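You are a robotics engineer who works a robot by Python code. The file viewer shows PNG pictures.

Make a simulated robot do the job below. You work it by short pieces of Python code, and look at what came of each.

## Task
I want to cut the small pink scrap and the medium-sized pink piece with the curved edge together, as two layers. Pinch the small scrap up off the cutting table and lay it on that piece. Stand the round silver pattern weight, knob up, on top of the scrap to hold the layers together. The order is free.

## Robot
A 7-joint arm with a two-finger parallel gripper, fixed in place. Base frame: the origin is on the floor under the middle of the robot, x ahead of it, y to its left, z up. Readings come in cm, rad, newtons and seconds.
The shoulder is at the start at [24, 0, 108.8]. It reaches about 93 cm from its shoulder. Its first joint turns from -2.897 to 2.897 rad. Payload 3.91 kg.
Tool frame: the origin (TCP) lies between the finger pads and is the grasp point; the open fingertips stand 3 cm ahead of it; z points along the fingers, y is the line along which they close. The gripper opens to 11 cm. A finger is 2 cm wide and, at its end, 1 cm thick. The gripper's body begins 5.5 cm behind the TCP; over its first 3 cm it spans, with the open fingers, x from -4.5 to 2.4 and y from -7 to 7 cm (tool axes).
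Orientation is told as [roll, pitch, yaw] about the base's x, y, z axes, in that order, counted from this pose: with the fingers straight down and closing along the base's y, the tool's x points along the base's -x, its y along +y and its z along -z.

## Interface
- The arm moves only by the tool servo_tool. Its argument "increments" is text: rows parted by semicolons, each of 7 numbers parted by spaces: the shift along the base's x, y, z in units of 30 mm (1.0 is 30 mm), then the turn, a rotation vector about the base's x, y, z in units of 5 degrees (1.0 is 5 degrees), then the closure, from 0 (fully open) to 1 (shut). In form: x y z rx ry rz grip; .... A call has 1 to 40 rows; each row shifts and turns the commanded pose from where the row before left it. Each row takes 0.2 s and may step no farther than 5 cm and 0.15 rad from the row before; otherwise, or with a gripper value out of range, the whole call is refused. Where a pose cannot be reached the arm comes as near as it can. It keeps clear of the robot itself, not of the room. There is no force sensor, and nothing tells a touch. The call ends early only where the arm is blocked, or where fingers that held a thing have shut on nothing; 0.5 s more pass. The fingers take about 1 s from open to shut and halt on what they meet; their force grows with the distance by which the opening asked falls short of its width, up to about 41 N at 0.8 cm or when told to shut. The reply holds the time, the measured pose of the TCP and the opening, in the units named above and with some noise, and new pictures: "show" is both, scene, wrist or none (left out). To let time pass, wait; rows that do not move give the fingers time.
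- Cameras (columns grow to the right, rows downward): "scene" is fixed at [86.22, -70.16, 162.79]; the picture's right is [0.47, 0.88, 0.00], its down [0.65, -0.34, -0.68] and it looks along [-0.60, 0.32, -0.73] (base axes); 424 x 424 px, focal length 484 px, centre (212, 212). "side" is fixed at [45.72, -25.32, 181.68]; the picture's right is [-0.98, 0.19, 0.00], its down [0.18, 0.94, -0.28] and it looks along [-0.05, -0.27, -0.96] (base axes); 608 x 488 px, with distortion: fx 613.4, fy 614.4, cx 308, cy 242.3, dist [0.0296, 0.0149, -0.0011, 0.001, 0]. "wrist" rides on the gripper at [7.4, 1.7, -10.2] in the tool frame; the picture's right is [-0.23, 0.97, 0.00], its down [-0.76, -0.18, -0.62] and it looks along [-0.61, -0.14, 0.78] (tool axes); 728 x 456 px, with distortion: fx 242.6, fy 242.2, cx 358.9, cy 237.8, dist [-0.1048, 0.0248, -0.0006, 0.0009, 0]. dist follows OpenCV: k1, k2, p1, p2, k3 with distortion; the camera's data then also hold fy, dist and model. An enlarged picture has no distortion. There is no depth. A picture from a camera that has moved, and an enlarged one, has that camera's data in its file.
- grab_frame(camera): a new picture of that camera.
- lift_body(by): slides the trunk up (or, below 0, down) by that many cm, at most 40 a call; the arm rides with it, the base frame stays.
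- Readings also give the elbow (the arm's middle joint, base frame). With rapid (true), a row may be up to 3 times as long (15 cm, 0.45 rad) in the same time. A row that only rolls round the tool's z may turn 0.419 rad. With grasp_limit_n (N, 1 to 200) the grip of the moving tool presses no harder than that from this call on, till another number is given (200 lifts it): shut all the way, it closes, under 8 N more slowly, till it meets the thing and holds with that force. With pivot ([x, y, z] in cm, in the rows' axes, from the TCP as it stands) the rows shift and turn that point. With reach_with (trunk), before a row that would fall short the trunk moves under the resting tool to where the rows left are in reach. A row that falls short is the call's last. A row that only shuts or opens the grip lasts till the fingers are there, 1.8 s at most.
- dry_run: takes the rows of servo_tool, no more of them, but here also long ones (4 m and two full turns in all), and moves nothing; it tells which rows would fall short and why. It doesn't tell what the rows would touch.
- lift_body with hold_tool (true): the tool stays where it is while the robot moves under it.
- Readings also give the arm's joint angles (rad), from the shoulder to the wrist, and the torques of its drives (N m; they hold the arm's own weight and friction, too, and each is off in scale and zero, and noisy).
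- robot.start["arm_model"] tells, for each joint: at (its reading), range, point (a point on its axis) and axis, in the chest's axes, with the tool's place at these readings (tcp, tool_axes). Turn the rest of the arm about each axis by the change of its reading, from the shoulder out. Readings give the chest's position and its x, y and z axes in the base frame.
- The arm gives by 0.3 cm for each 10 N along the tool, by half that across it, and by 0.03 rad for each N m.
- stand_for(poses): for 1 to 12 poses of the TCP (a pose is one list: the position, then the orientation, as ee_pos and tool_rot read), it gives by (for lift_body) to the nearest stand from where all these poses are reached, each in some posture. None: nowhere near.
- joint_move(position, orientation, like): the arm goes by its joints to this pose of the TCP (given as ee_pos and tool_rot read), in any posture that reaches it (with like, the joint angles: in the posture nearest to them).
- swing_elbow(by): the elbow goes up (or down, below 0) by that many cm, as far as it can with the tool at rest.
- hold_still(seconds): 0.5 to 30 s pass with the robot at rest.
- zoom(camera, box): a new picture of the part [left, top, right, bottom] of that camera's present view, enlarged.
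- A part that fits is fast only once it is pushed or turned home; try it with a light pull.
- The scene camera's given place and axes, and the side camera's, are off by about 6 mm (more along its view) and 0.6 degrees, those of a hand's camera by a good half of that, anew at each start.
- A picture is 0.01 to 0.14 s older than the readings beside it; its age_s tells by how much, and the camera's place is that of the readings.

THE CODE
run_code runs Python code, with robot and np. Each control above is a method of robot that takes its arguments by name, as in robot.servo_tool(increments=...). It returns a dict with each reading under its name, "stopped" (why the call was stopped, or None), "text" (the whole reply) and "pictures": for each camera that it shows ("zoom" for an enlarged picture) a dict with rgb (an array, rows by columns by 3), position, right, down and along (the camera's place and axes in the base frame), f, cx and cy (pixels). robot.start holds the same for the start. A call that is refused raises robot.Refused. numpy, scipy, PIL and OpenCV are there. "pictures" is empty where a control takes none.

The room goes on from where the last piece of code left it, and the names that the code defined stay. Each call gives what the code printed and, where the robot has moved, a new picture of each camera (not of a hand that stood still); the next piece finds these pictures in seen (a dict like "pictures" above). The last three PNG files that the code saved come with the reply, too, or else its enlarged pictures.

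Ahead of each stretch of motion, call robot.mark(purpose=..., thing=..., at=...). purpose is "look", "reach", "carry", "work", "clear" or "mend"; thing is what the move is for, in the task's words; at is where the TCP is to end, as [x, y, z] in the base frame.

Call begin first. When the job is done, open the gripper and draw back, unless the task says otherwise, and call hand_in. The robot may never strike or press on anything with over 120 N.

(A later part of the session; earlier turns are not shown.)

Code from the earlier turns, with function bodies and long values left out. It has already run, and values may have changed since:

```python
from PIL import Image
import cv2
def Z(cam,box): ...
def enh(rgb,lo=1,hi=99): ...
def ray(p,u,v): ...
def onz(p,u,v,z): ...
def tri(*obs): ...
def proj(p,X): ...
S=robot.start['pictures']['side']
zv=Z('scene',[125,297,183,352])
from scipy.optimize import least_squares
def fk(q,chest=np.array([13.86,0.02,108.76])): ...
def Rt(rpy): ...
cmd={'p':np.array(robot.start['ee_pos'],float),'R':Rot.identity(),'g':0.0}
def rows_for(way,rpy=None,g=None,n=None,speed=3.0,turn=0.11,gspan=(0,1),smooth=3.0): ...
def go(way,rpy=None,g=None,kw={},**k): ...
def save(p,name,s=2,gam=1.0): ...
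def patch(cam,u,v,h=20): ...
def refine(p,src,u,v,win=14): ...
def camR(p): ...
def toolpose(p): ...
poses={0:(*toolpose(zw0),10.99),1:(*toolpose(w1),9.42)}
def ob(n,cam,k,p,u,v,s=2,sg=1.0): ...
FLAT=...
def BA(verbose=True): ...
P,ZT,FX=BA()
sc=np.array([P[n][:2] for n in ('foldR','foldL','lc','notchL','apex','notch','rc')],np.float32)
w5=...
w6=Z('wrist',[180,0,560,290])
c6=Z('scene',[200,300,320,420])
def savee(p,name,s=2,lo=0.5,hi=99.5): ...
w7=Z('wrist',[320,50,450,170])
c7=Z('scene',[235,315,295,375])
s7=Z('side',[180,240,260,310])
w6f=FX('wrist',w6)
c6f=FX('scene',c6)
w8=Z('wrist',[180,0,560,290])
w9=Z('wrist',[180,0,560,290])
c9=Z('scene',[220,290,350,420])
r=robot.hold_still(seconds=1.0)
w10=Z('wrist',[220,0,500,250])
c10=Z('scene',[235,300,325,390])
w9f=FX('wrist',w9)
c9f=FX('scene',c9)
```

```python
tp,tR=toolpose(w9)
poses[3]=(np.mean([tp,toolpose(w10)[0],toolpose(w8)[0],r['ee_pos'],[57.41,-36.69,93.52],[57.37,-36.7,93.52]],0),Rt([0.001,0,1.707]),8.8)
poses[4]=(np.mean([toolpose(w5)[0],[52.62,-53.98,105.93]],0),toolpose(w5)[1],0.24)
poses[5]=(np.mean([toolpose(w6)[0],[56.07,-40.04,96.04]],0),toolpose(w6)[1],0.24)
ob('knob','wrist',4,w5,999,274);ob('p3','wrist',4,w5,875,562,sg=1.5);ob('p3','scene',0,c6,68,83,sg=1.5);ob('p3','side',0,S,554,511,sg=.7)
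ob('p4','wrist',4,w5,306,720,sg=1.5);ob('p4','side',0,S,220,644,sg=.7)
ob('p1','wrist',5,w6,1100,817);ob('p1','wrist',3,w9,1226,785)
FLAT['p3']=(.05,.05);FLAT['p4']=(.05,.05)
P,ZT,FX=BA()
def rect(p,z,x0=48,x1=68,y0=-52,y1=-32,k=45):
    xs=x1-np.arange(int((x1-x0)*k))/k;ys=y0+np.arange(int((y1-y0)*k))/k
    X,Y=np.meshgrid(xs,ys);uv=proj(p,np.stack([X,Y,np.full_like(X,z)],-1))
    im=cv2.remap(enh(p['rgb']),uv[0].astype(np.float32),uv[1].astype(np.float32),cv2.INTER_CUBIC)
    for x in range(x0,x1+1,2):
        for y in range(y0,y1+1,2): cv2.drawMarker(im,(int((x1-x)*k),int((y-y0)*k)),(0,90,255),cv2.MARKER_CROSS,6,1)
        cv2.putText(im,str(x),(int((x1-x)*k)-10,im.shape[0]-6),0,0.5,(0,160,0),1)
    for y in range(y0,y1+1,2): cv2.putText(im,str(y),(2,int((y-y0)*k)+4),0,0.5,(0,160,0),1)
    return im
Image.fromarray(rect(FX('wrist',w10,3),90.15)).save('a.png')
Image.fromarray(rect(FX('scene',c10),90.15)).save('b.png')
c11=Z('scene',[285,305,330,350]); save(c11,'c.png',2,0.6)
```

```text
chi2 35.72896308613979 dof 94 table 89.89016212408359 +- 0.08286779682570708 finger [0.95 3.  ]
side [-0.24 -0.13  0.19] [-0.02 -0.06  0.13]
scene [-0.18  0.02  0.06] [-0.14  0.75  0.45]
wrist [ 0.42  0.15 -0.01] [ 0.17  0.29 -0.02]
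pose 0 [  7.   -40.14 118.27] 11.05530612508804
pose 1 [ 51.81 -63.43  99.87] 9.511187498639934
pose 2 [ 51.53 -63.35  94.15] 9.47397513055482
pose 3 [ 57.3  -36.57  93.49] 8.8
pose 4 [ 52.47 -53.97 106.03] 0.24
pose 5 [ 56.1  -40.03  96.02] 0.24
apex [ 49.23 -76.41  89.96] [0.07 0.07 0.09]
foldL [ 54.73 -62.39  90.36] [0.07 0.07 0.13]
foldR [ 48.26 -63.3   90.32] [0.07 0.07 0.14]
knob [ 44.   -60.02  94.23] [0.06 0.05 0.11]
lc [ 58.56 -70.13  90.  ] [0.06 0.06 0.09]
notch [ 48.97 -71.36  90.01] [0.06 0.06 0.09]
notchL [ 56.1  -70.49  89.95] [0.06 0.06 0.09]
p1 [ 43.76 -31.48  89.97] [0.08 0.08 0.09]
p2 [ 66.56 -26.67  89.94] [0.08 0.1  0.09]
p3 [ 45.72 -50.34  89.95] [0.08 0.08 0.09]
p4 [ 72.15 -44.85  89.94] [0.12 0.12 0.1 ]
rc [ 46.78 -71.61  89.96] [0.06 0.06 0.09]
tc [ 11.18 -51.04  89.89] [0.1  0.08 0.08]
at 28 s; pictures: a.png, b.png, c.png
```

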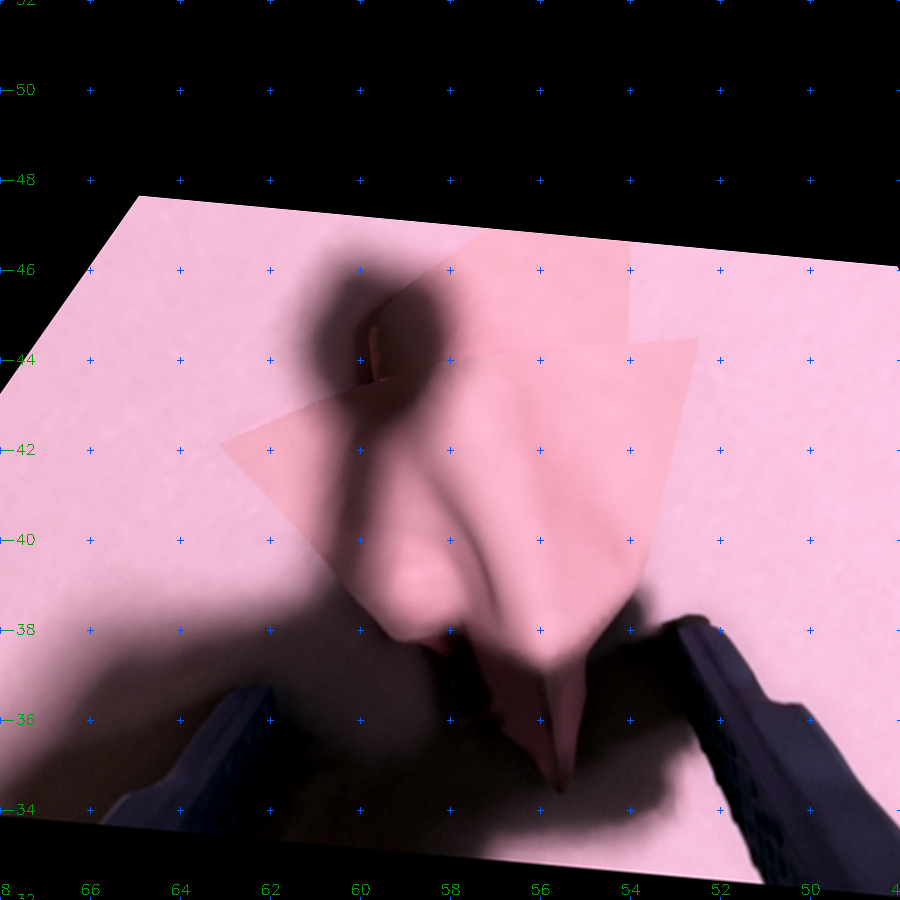

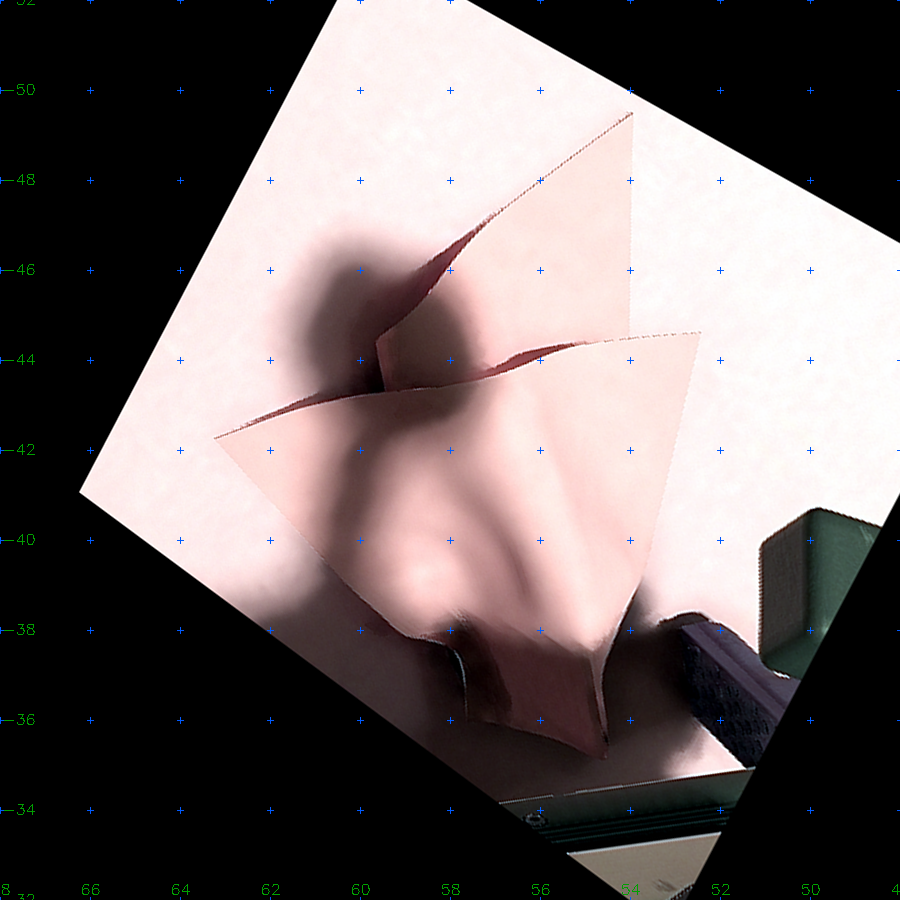

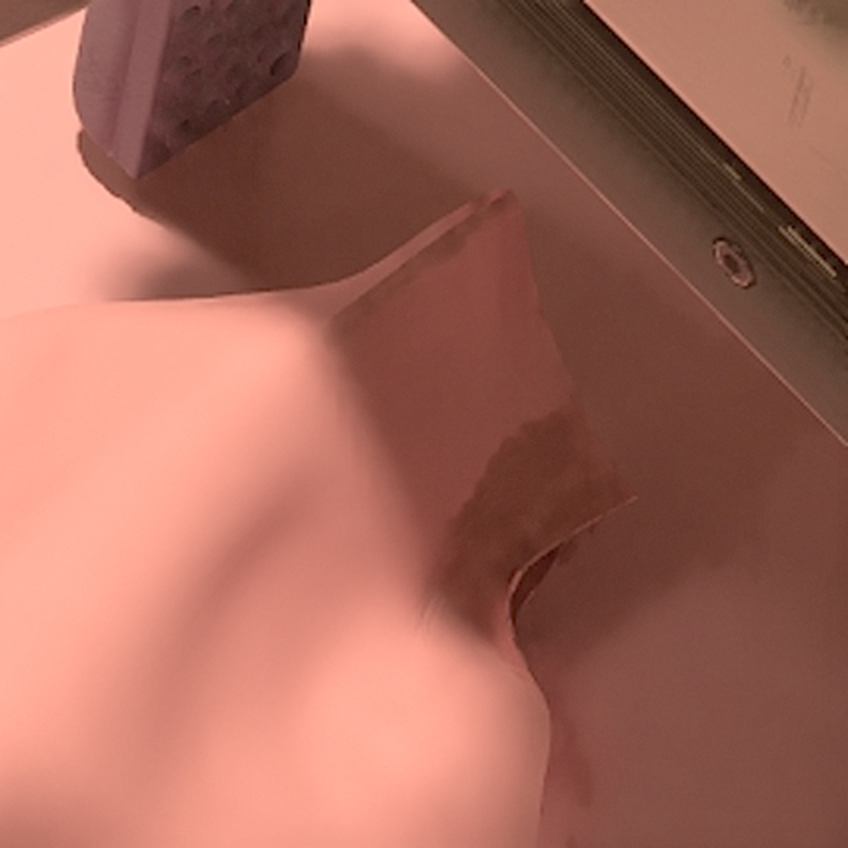

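```python
robot.mark(purpose='work',thing='small pink scrap',at=[56.9,-39.4,93.05])
ra,new=rows_for([[57.4,-37.2,94.7],[57.07,-39.4,94.7]],g=1-4.1/11,n=6,gspan=(0,0.8),smooth=1.5);cmd.update(new)
rb,new=rows_for([[57.07,-39.4,92.92]],n=5);cmd.update(new)
r=robot.servo_tool(increments=ra+'; '+rb);print(r['stopped'],r['text'])
w12=Z('wrist',[220,0,500,250]); savee(w12,'a.png')
c12=Z('scene',[235,300,325,390]); save(c12,'b.png',2,0.7)
print(toolpose(w12)[0])
```

```text
None time_s: 30.7
ee_pos: [56.98, -39.43, 93.23]
tool_rot: [0.001, -0.002, 1.707]
width: 4.01
joint angles: [-0.003, 1.688, 1.546, 1.745, 1.452, 1.576, -0.309]
joint torques: [-0.71, 15.3, -6.5, 0.02, 0.06, -0.13, 0.14]
elbow: [60.0, -3.33, 113.24]
joints allow a turn about the tool's z of: [3.316, -2.793]
trunk travel left (down, up): [-60.3, 7.9]
chest position: [13.84, 0.03, 108.78]
chest axes: [[1.0, 0.0, 0.0002], [0.0, 1.0, -0.0002], [-0.0002, 0.0002, 1.0]]
[ 56.86 -39.24  93.26]
at 31 s; pictures: scene, wrist, side, a.png, b.png
```

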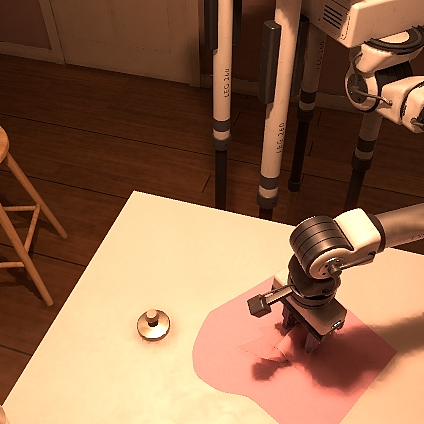

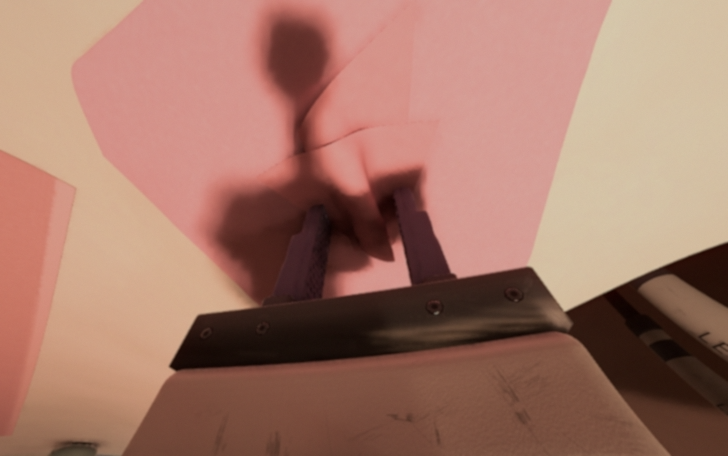

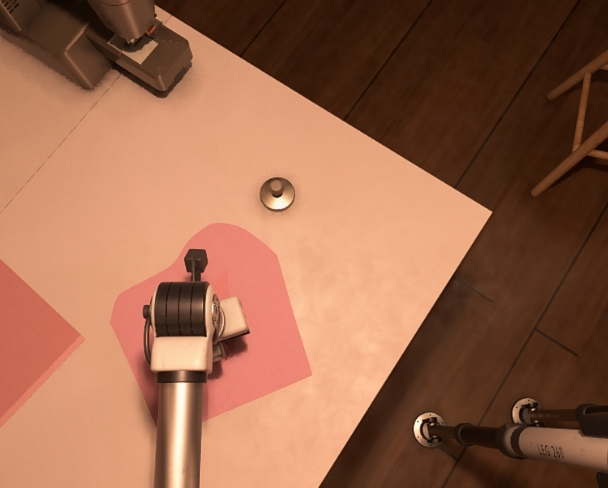

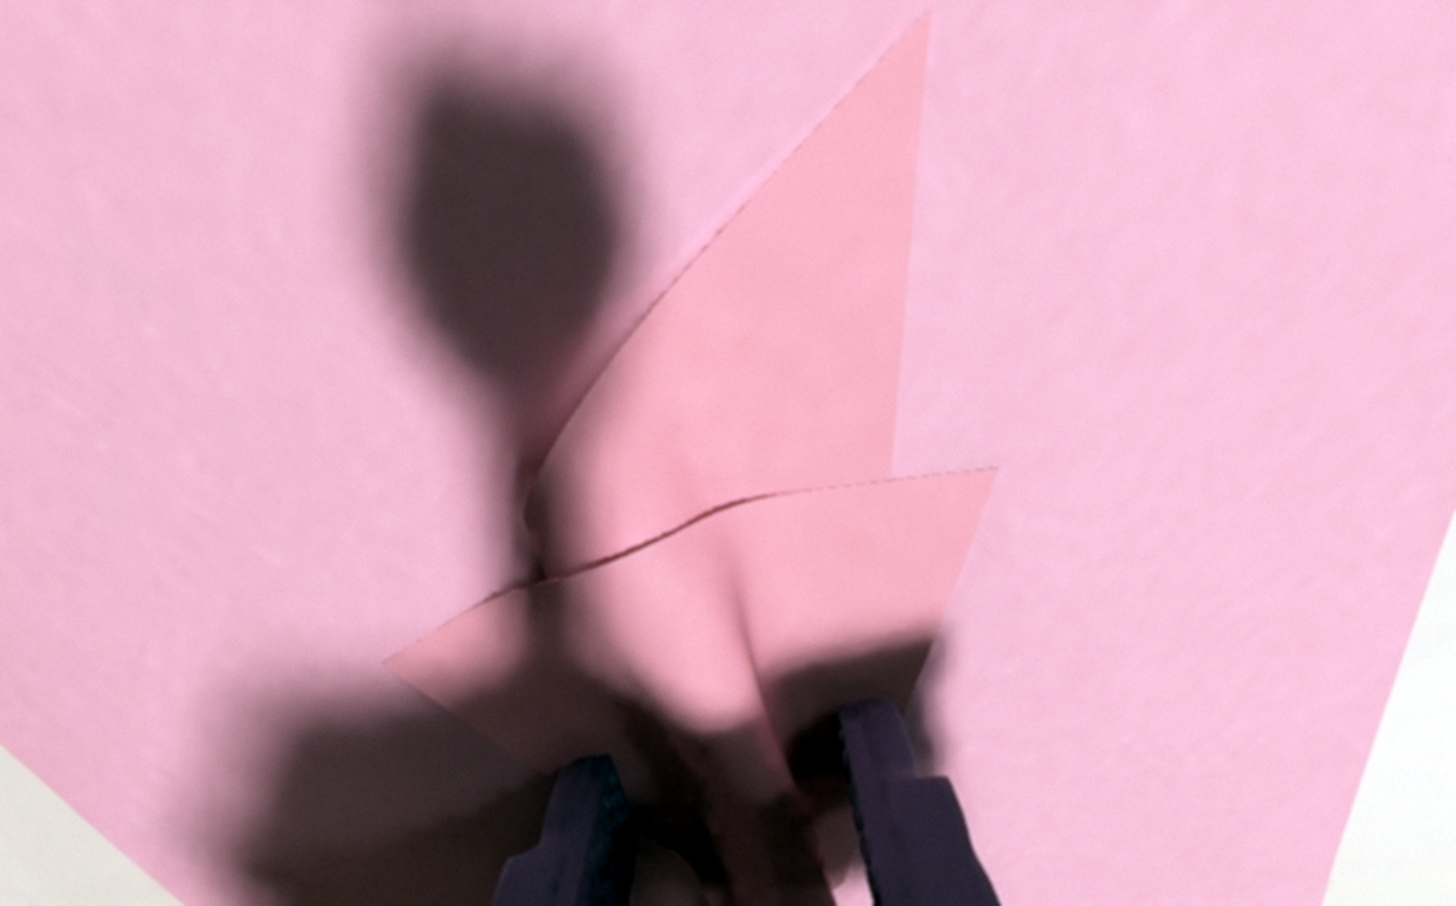

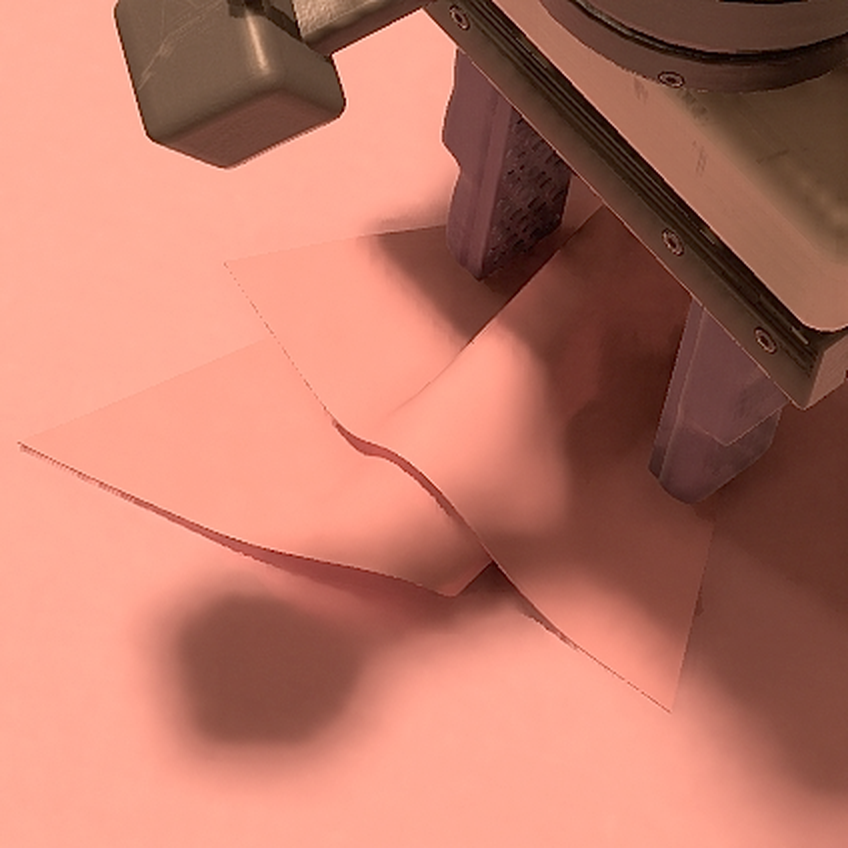

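```python
robot.mark(purpose='work',thing='small pink scrap',at=[56.9,-39.4,93.2])
g=1-6.7/11
r=robot.servo_tool(increments=f'0 0 0.02 0 0 0 {1-5.0/11:.4f}; 0 0 0.005 0 0 0 {1-5.9/11:.4f}; 0 0 0 0 0 0 {g:.4f}');cmd['g']=g;cmd['p']=cmd['p']+[0,0,0.075];print(r['stopped'],r['text'])
w13=Z('wrist',[210,0,520,290]); save(w13,'a.png',2,0.7)
c13=Z('scene',[235,300,325,390]); save(c13,'b.png',2,0.7)
print(toolpose(w13)[0])
```

```text
None time_s: 32.3
ee_pos: [56.99, -39.39, 93.21]
tool_rot: [-0.001, 0.007, 1.708]
width: 6.66
joint angles: [-0.009, 1.686, 1.545, 1.752, 1.454, 1.569, -0.311]
joint torques: [-0.89, 15.95, -6.9, -0.18, 0.03, 0.17, 0.09]
elbow: [59.88, -3.25, 112.99]
joints allow a turn about the tool's z of: [3.316, -2.793]
trunk travel left (down, up): [-60.3, 7.9]
chest position: [13.83, 0.03, 108.77]
chest axes: [[1.0, 0.0, 0.0003], [0.0, 1.0, -0.0001], [-0.0003, 0.0001, 1.0]]
[ 56.84 -39.32  93.38]
at 32 s; pictures: scene, wrist, side, a.png, b.png
```

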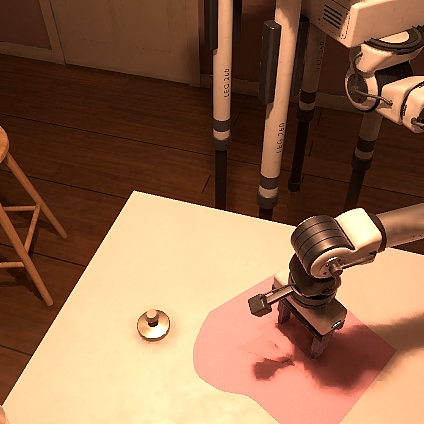

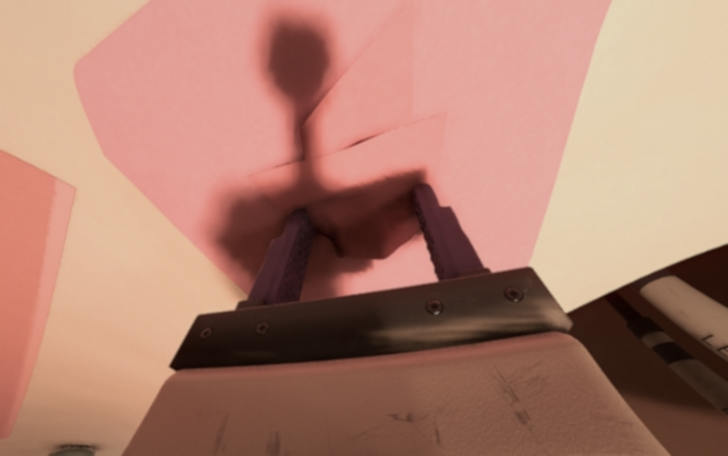

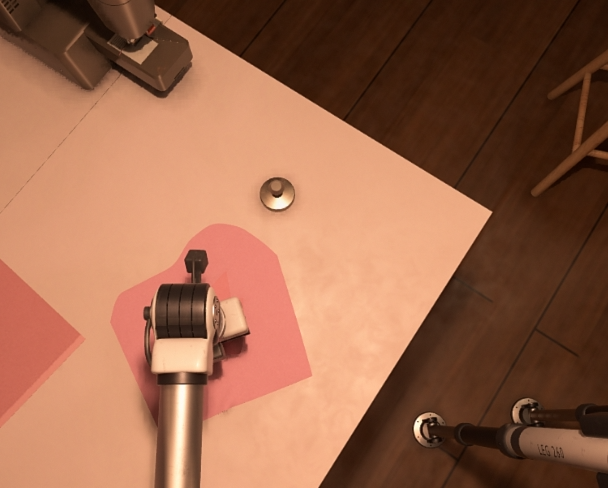

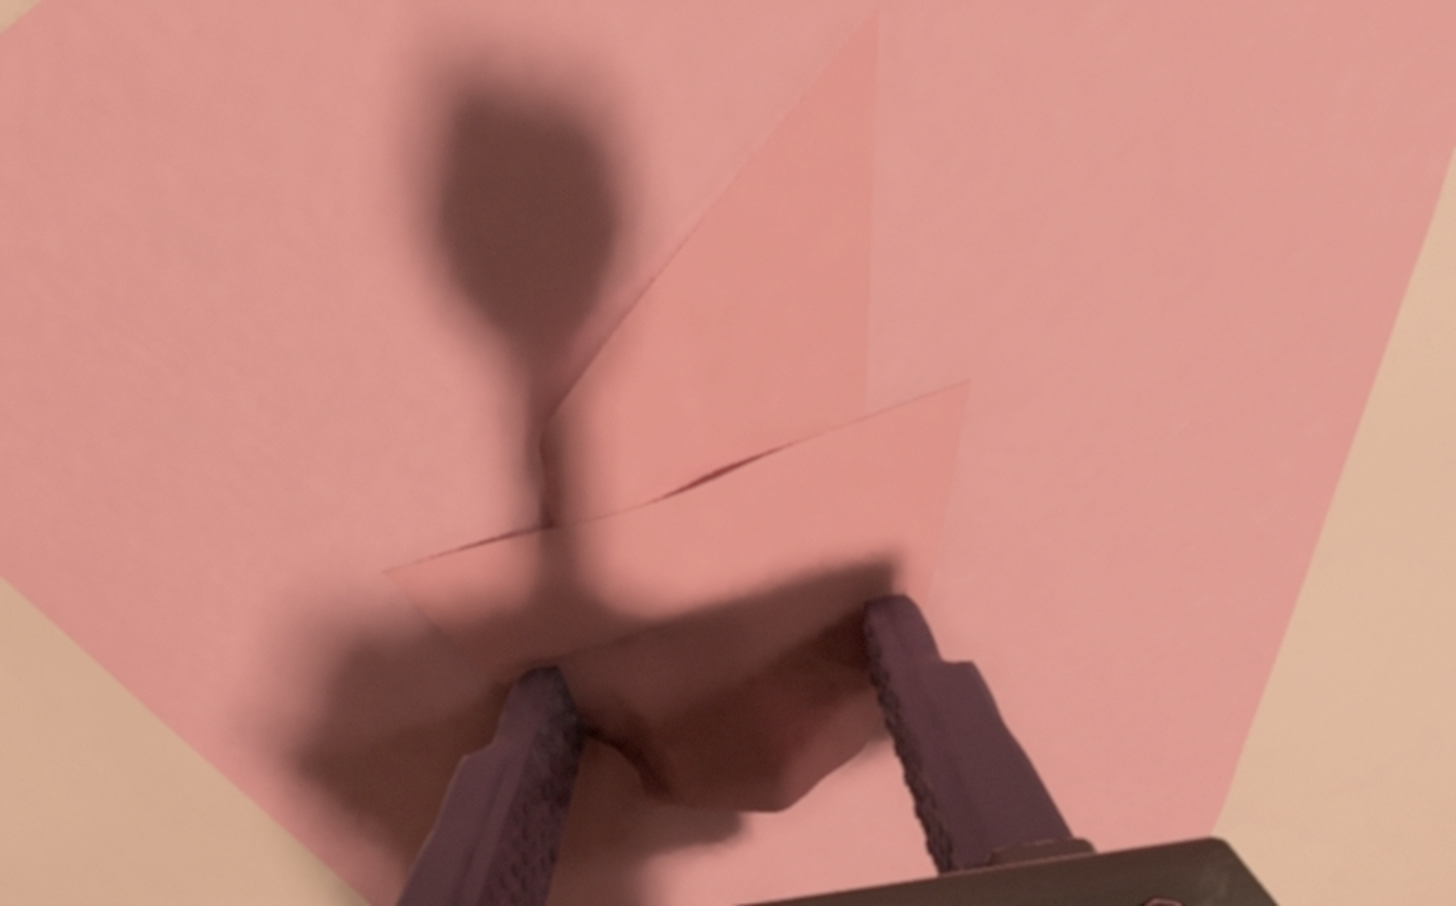

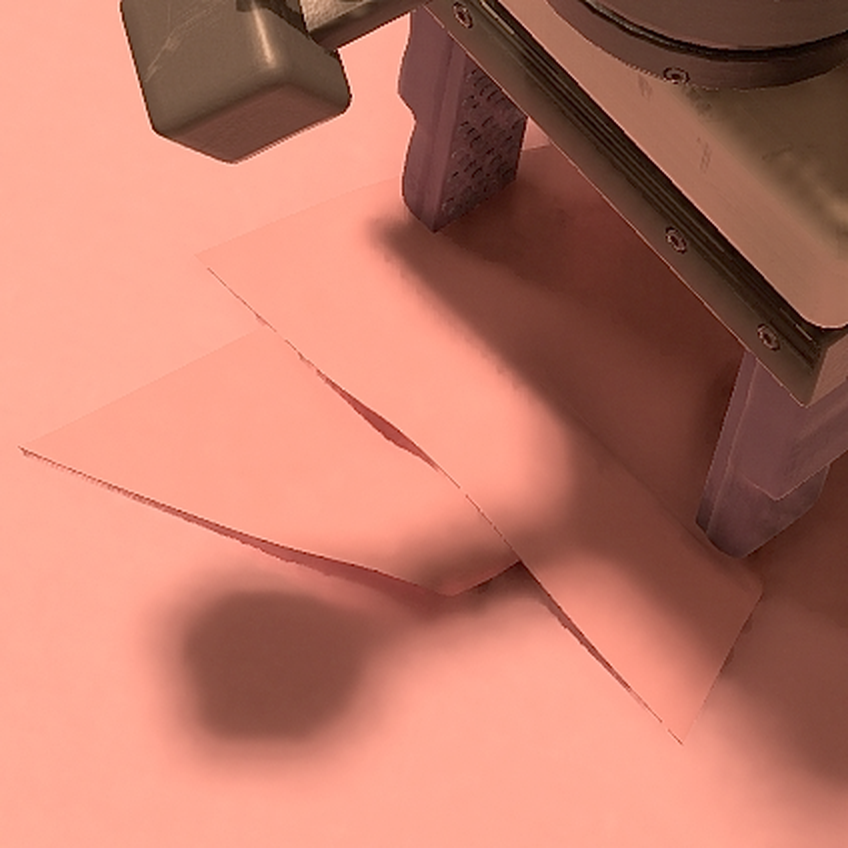

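```python
ax=P['knob'][:2]
def ring(p,pts):
    def f(x): return [np.linalg.norm(onz(p,u/2,v/2,x[1])[:2]-ax)-x[0] for u,v in pts]
    return least_squares(f,[1.5,92]).x
zvf=FX('scene',zv)
print('top',ring(zvf,[(316,272),(460,258),(400,203),(380,329)]))
print('head',ring(zvf,[(286,310),(504,285),(380,399),(470,362),(310,370)]))
print('neck foot',ring(zvf,[(334,405),(490,392),(408,465),(460,446),(355,447)]))
print('rim top',ring(zvf,[(175,430),(657,395),(410,629),(570,560),(250,580)]))
print('rim bottom',ring(zvf,[(400,678),(560,625),(260,636)]))
```

```text
top [ 0.8  94.26]
head [ 1.22 93.5 ]
neck foot [ 0.89 91.47]
rim top [ 2.74 91.16]
rim bottom [ 2.89 90.3 ]
at 32 s; pictures: none, as the robot has not moved
```

```python
way=[[57.07,-39.4,100.5],[44.12,-60.0,102],[44.12,-60.0,95.1]]
rows,_=rows_for(way,g=0.5,speed=2.8,smooth=4,gspan=(0.35,0.65))
t=robot.dry_run(increments=rows)['text'];print(t)
if 'every row' in t:
    robot.mark(purpose='reach',thing='round silver pattern weight',at=[44.0,-60.0,95.1])
    r=go(way,g=0.5,speed=2.8,smooth=4,gspan=(0.35,0.65))
    w14=Z('wrist',[250,130,480,300]); save(w14,'a.png',2,0.7)
    c14=Z('scene',[232,295,332,395]); save(c14,'b.png',2,1)
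    s14=Z('side',[165,260,265,355]); savee(s14,'c.png')
    print(toolpose(w14)[0])
```

```text
every row is in reach
cmd [ 44.12 -60.    95.1 ] stopped None
time_s: 36.6
ee_pos: [44.08, -60.01, 95.08]
tool_rot: [-0.003, -0.001, 1.709]
width: 5.48
joint angles: [0.649, 1.716, 1.6, 1.192, 1.428, 1.599, -0.408]
joint torques: [-1.13, 21.03, -7.68, -0.21, 0.01, -0.1, 0.0]
elbow: [50.43, -24.61, 113.81]
joints allow a turn about the tool's z of: [3.316, -2.618]
trunk travel left (down, up): [-60.3, 7.9]
chest position: [13.86, 0.02, 108.76]
chest axes: [[1.0, 0.0, 0.0], [0.0, 1.0, 0.0], [0.0, 0.0, 1.0]]
[ 43.97 -59.87  94.96]
at 37 s; pictures: scene, wrist, side, a.png, b.png, c.png
```

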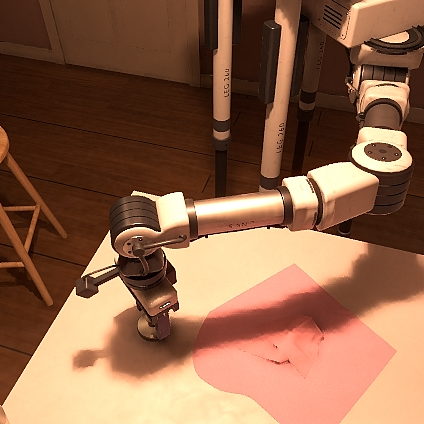

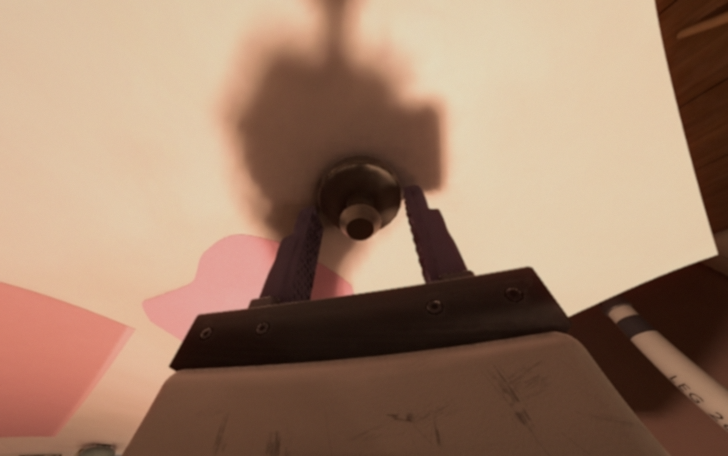

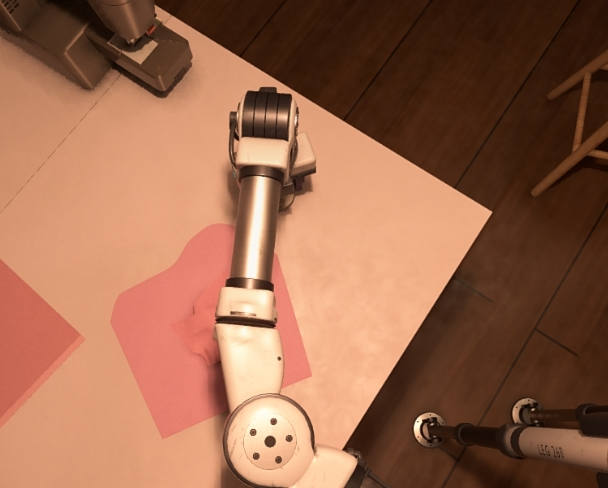

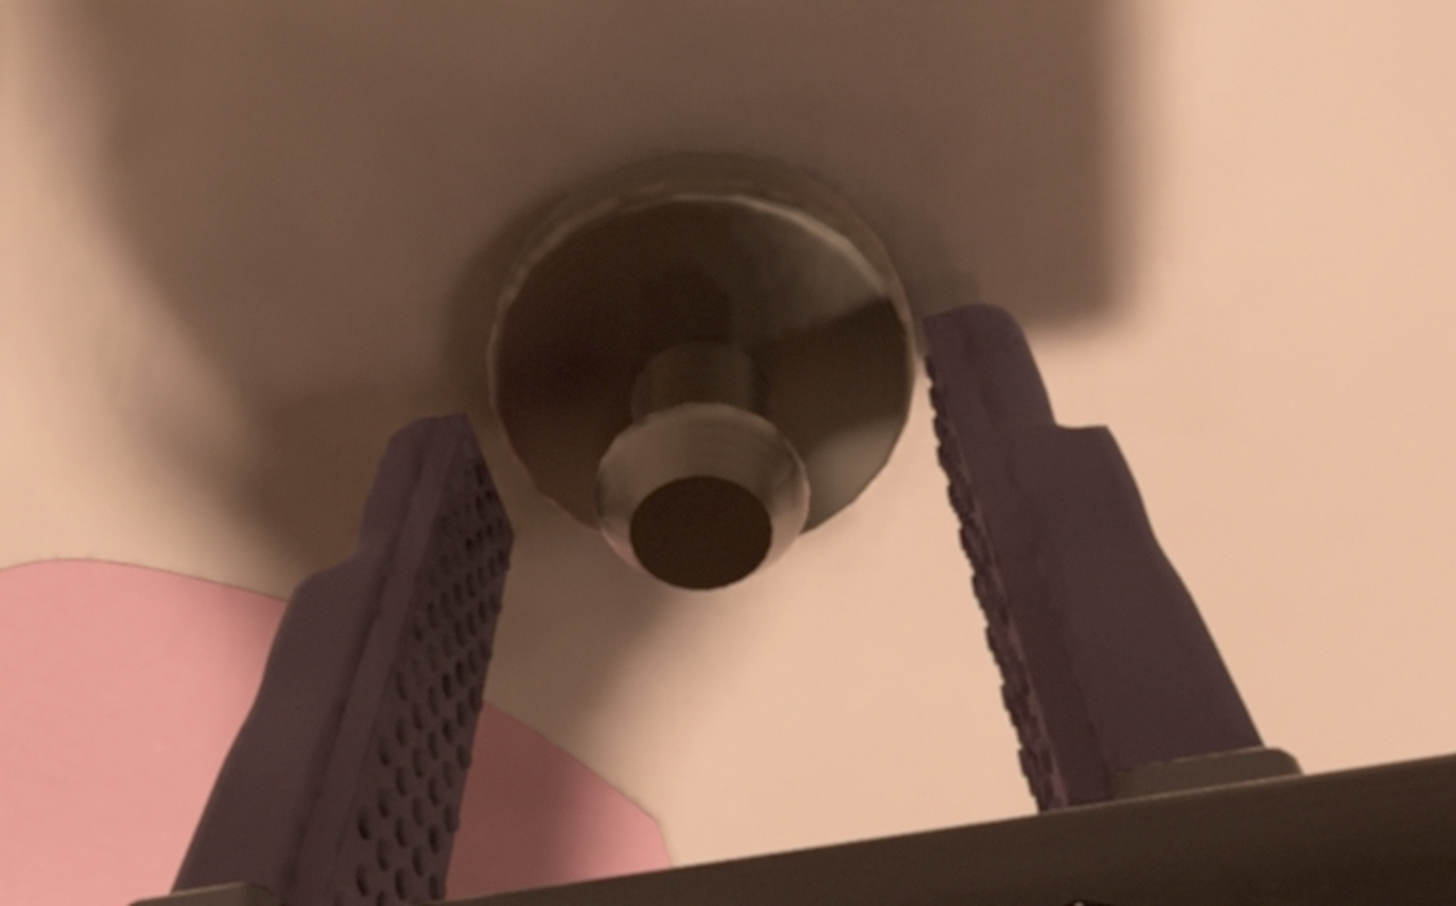

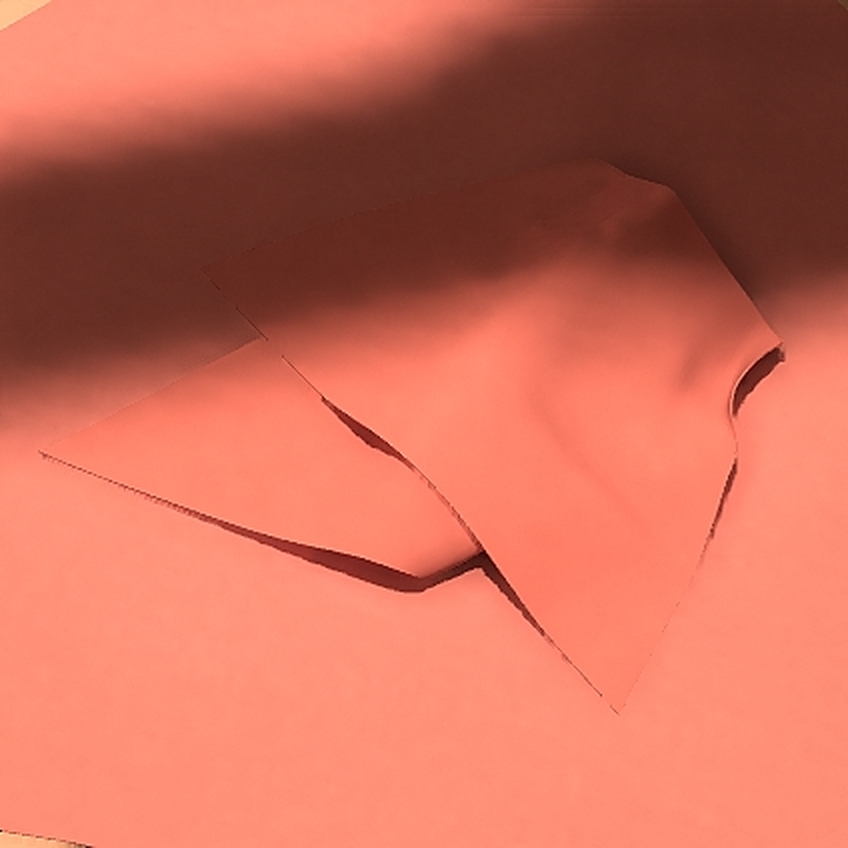

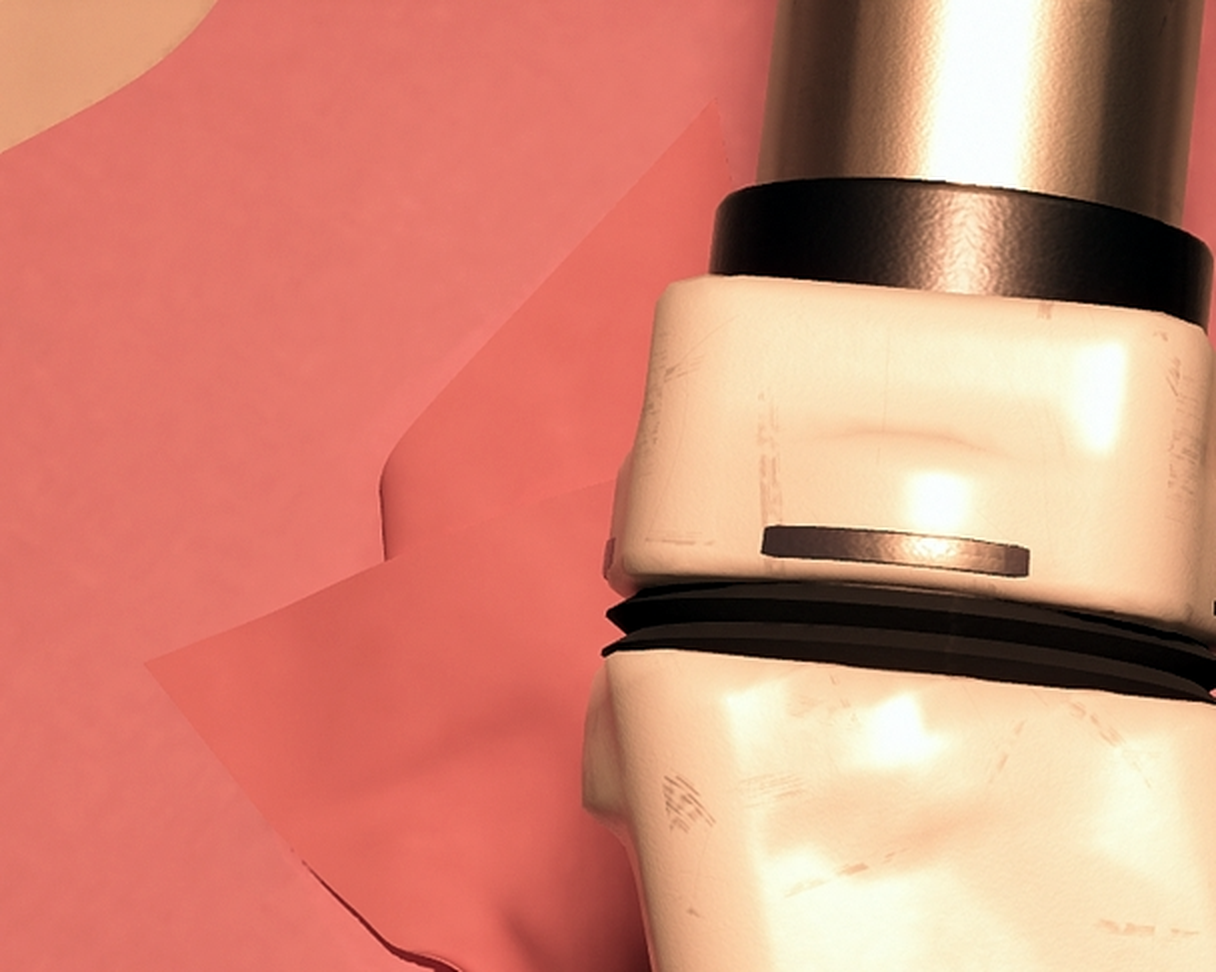

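```python
k=onz(FX('wrist',w14),701/2,532/2,94.23);print('knob',k,'rel',k-toolpose(w14)[0])
c14f=FX('scene',c14)
o=np.array([onz(c14f,u/2,v/2,z)[:2] for u,v,z in [(38,451,90.1),(262,336,90.1),(203,266,90.1),(600,158,90.4),(783,343,90.4),(733,400,90.5),(737,455,90.2),(619,713,90.1),(482,550,90.4),(420,577,90.4)]],np.float32)
m=cv2.moments(o);tgt=np.array([m['m10'],m['m01']])/m['m00'];print(o,tgt,abs(m['m00']),cv2.contourArea(sc))
if np.linalg.norm((k-toolpose(w14)[0])[:2])<0.35:
    robot.mark(purpose='reach',thing='round silver pattern weight',at=[44.0,-60.0,95.1])
    r=robot.servo_tool(increments='0 0 0 0 0 0 1',grasp_limit_n=25);cmd['g']=1.0;print(r['stopped'],r['text'])
    w15=Z('wrist',[250,130,480,300]); save(w15,'a.png',2,0.7)
```

```text
knob [ 44.03 -60.06  94.23] rel [ 0.05 -0.2  -0.73]
[[ 53.91 -49.62]
 [ 53.81 -44.52]
 [ 51.95 -44.75]
 [ 53.72 -36.49]
 [ 58.8  -35.71]
 [ 59.38 -37.35]
 [ 60.25 -37.83]
 [ 63.41 -42.75]
 [ 59.68 -43.31]
 [ 59.59 -44.64]] [ 56.83 -41.64] 83.41845694070798 93.15965654757747
None time_s: 38.7
ee_pos: [44.02, -59.97, 95.04]
tool_rot: [-0.003, -0.001, 1.709]
width: 2.3
joint angles: [0.651, 1.717, 1.599, 1.194, 1.428, 1.6, -0.41]
joint torques: [0.06, 20.85, -7.79, -0.74, 0.07, -0.02, 0.16]
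elbow: [50.32, -24.55, 114.16]
joints allow a turn about the tool's z of: [3.316, -2.618]
trunk travel left (down, up): [-60.3, 7.9]
chest position: [13.86, 0.02, 108.76]
chest axes: [[1.0, 0.0, 0.0], [0.0, 1.0, 0.0], [0.0, 0.0, 1.0]]
at 39 s; pictures: scene, wrist, side, a.png
```

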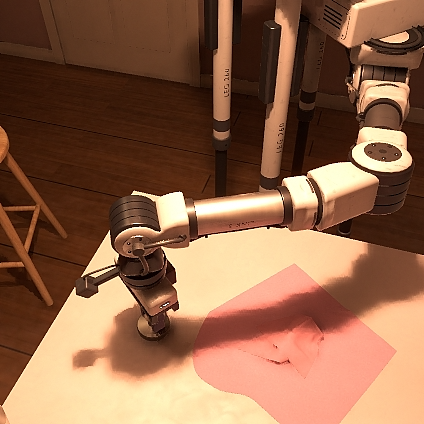

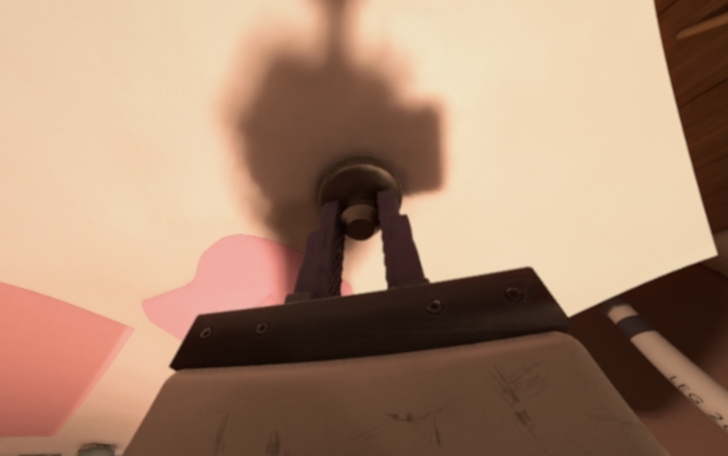

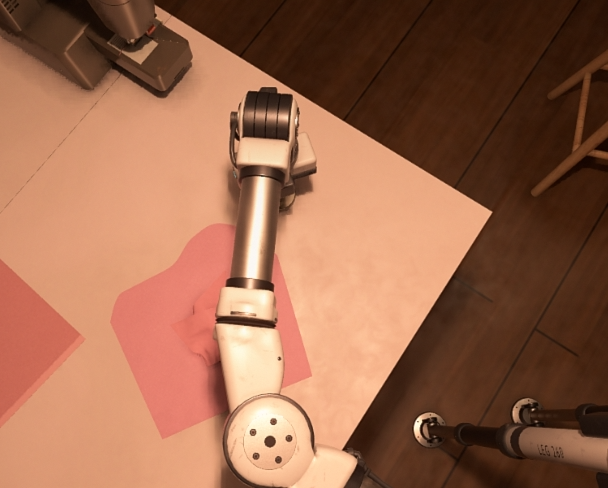

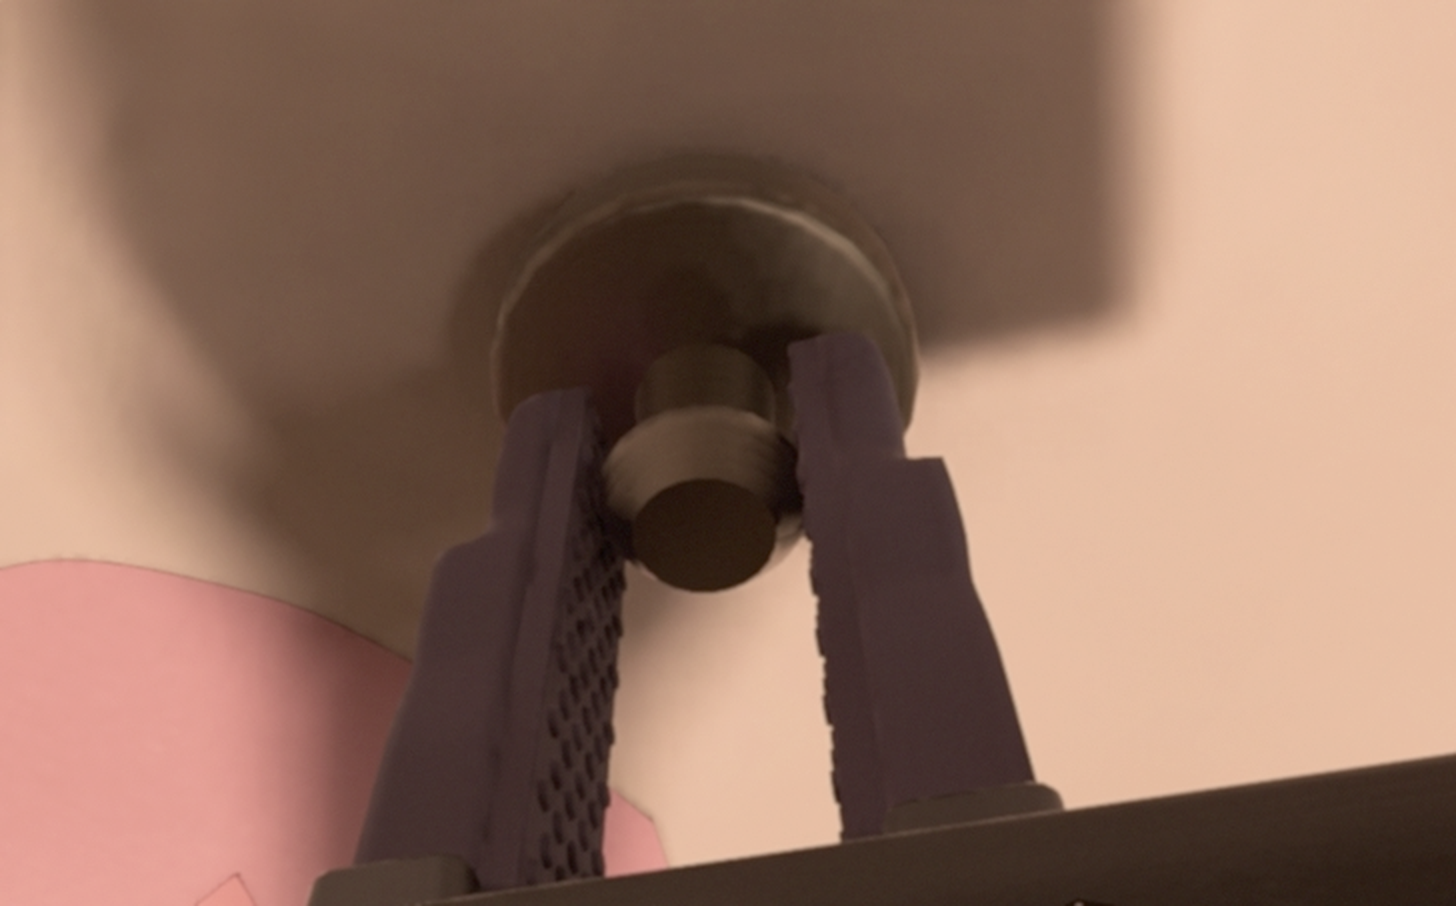

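```python
way=[[44.12,-60.0,101],[56.95,-41.15,101.5],[56.95,-41.15,95.4]]
t=robot.dry_run(increments=rows_for(way,speed=2.3,smooth=3)[0])['text'];print(t)
if 'every row' in t:
    robot.mark(purpose='carry',thing='round silver pattern weight',at=[56.8,-41.2,95.4])
    r=go(way,speed=2.3,smooth=3)
    w16=Z('wrist',[250,130,480,300]); save(w16,'a.png',2,0.7)
    c16=Z('scene',[232,295,332,395]); save(c16,'b.png',2,0.8)
    print(toolpose(w16)[0])
```

```text
every row is in reach
cmd [ 56.95 -41.15  95.4 ] stopped stopped in row 11: the held thing left the tool; the commanded pose is now the measured one
time_s: 41.2
ee_pos: [49.8, -51.65, 101.05]
tool_rot: [-0.001, 0.007, 1.706]
width: 0.01
joint angles: [0.374, 1.789, 1.487, 1.431, 1.37, 1.676, -0.391]
joint torques: [-0.46, 18.52, -8.07, -0.67, -0.08, -0.15, 0.02]
elbow: [55.21, -16.05, 116.92]
joints allow a turn about the tool's z of: [3.316, -2.618]
trunk travel left (down, up): [-60.3, 7.9]
chest position: [13.86, 0.01, 108.77]
chest axes: [[1.0, 0.0, 0.0], [0.0, 1.0, 0.0001], [0.0, -0.0001, 1.0]]
stopped in row 11: the held thing left the tool; the commanded pose is now the measured one
[ 49.74 -51.6  101.26]
at 41 s; pictures: scene, wrist, side, a.png, b.png
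```

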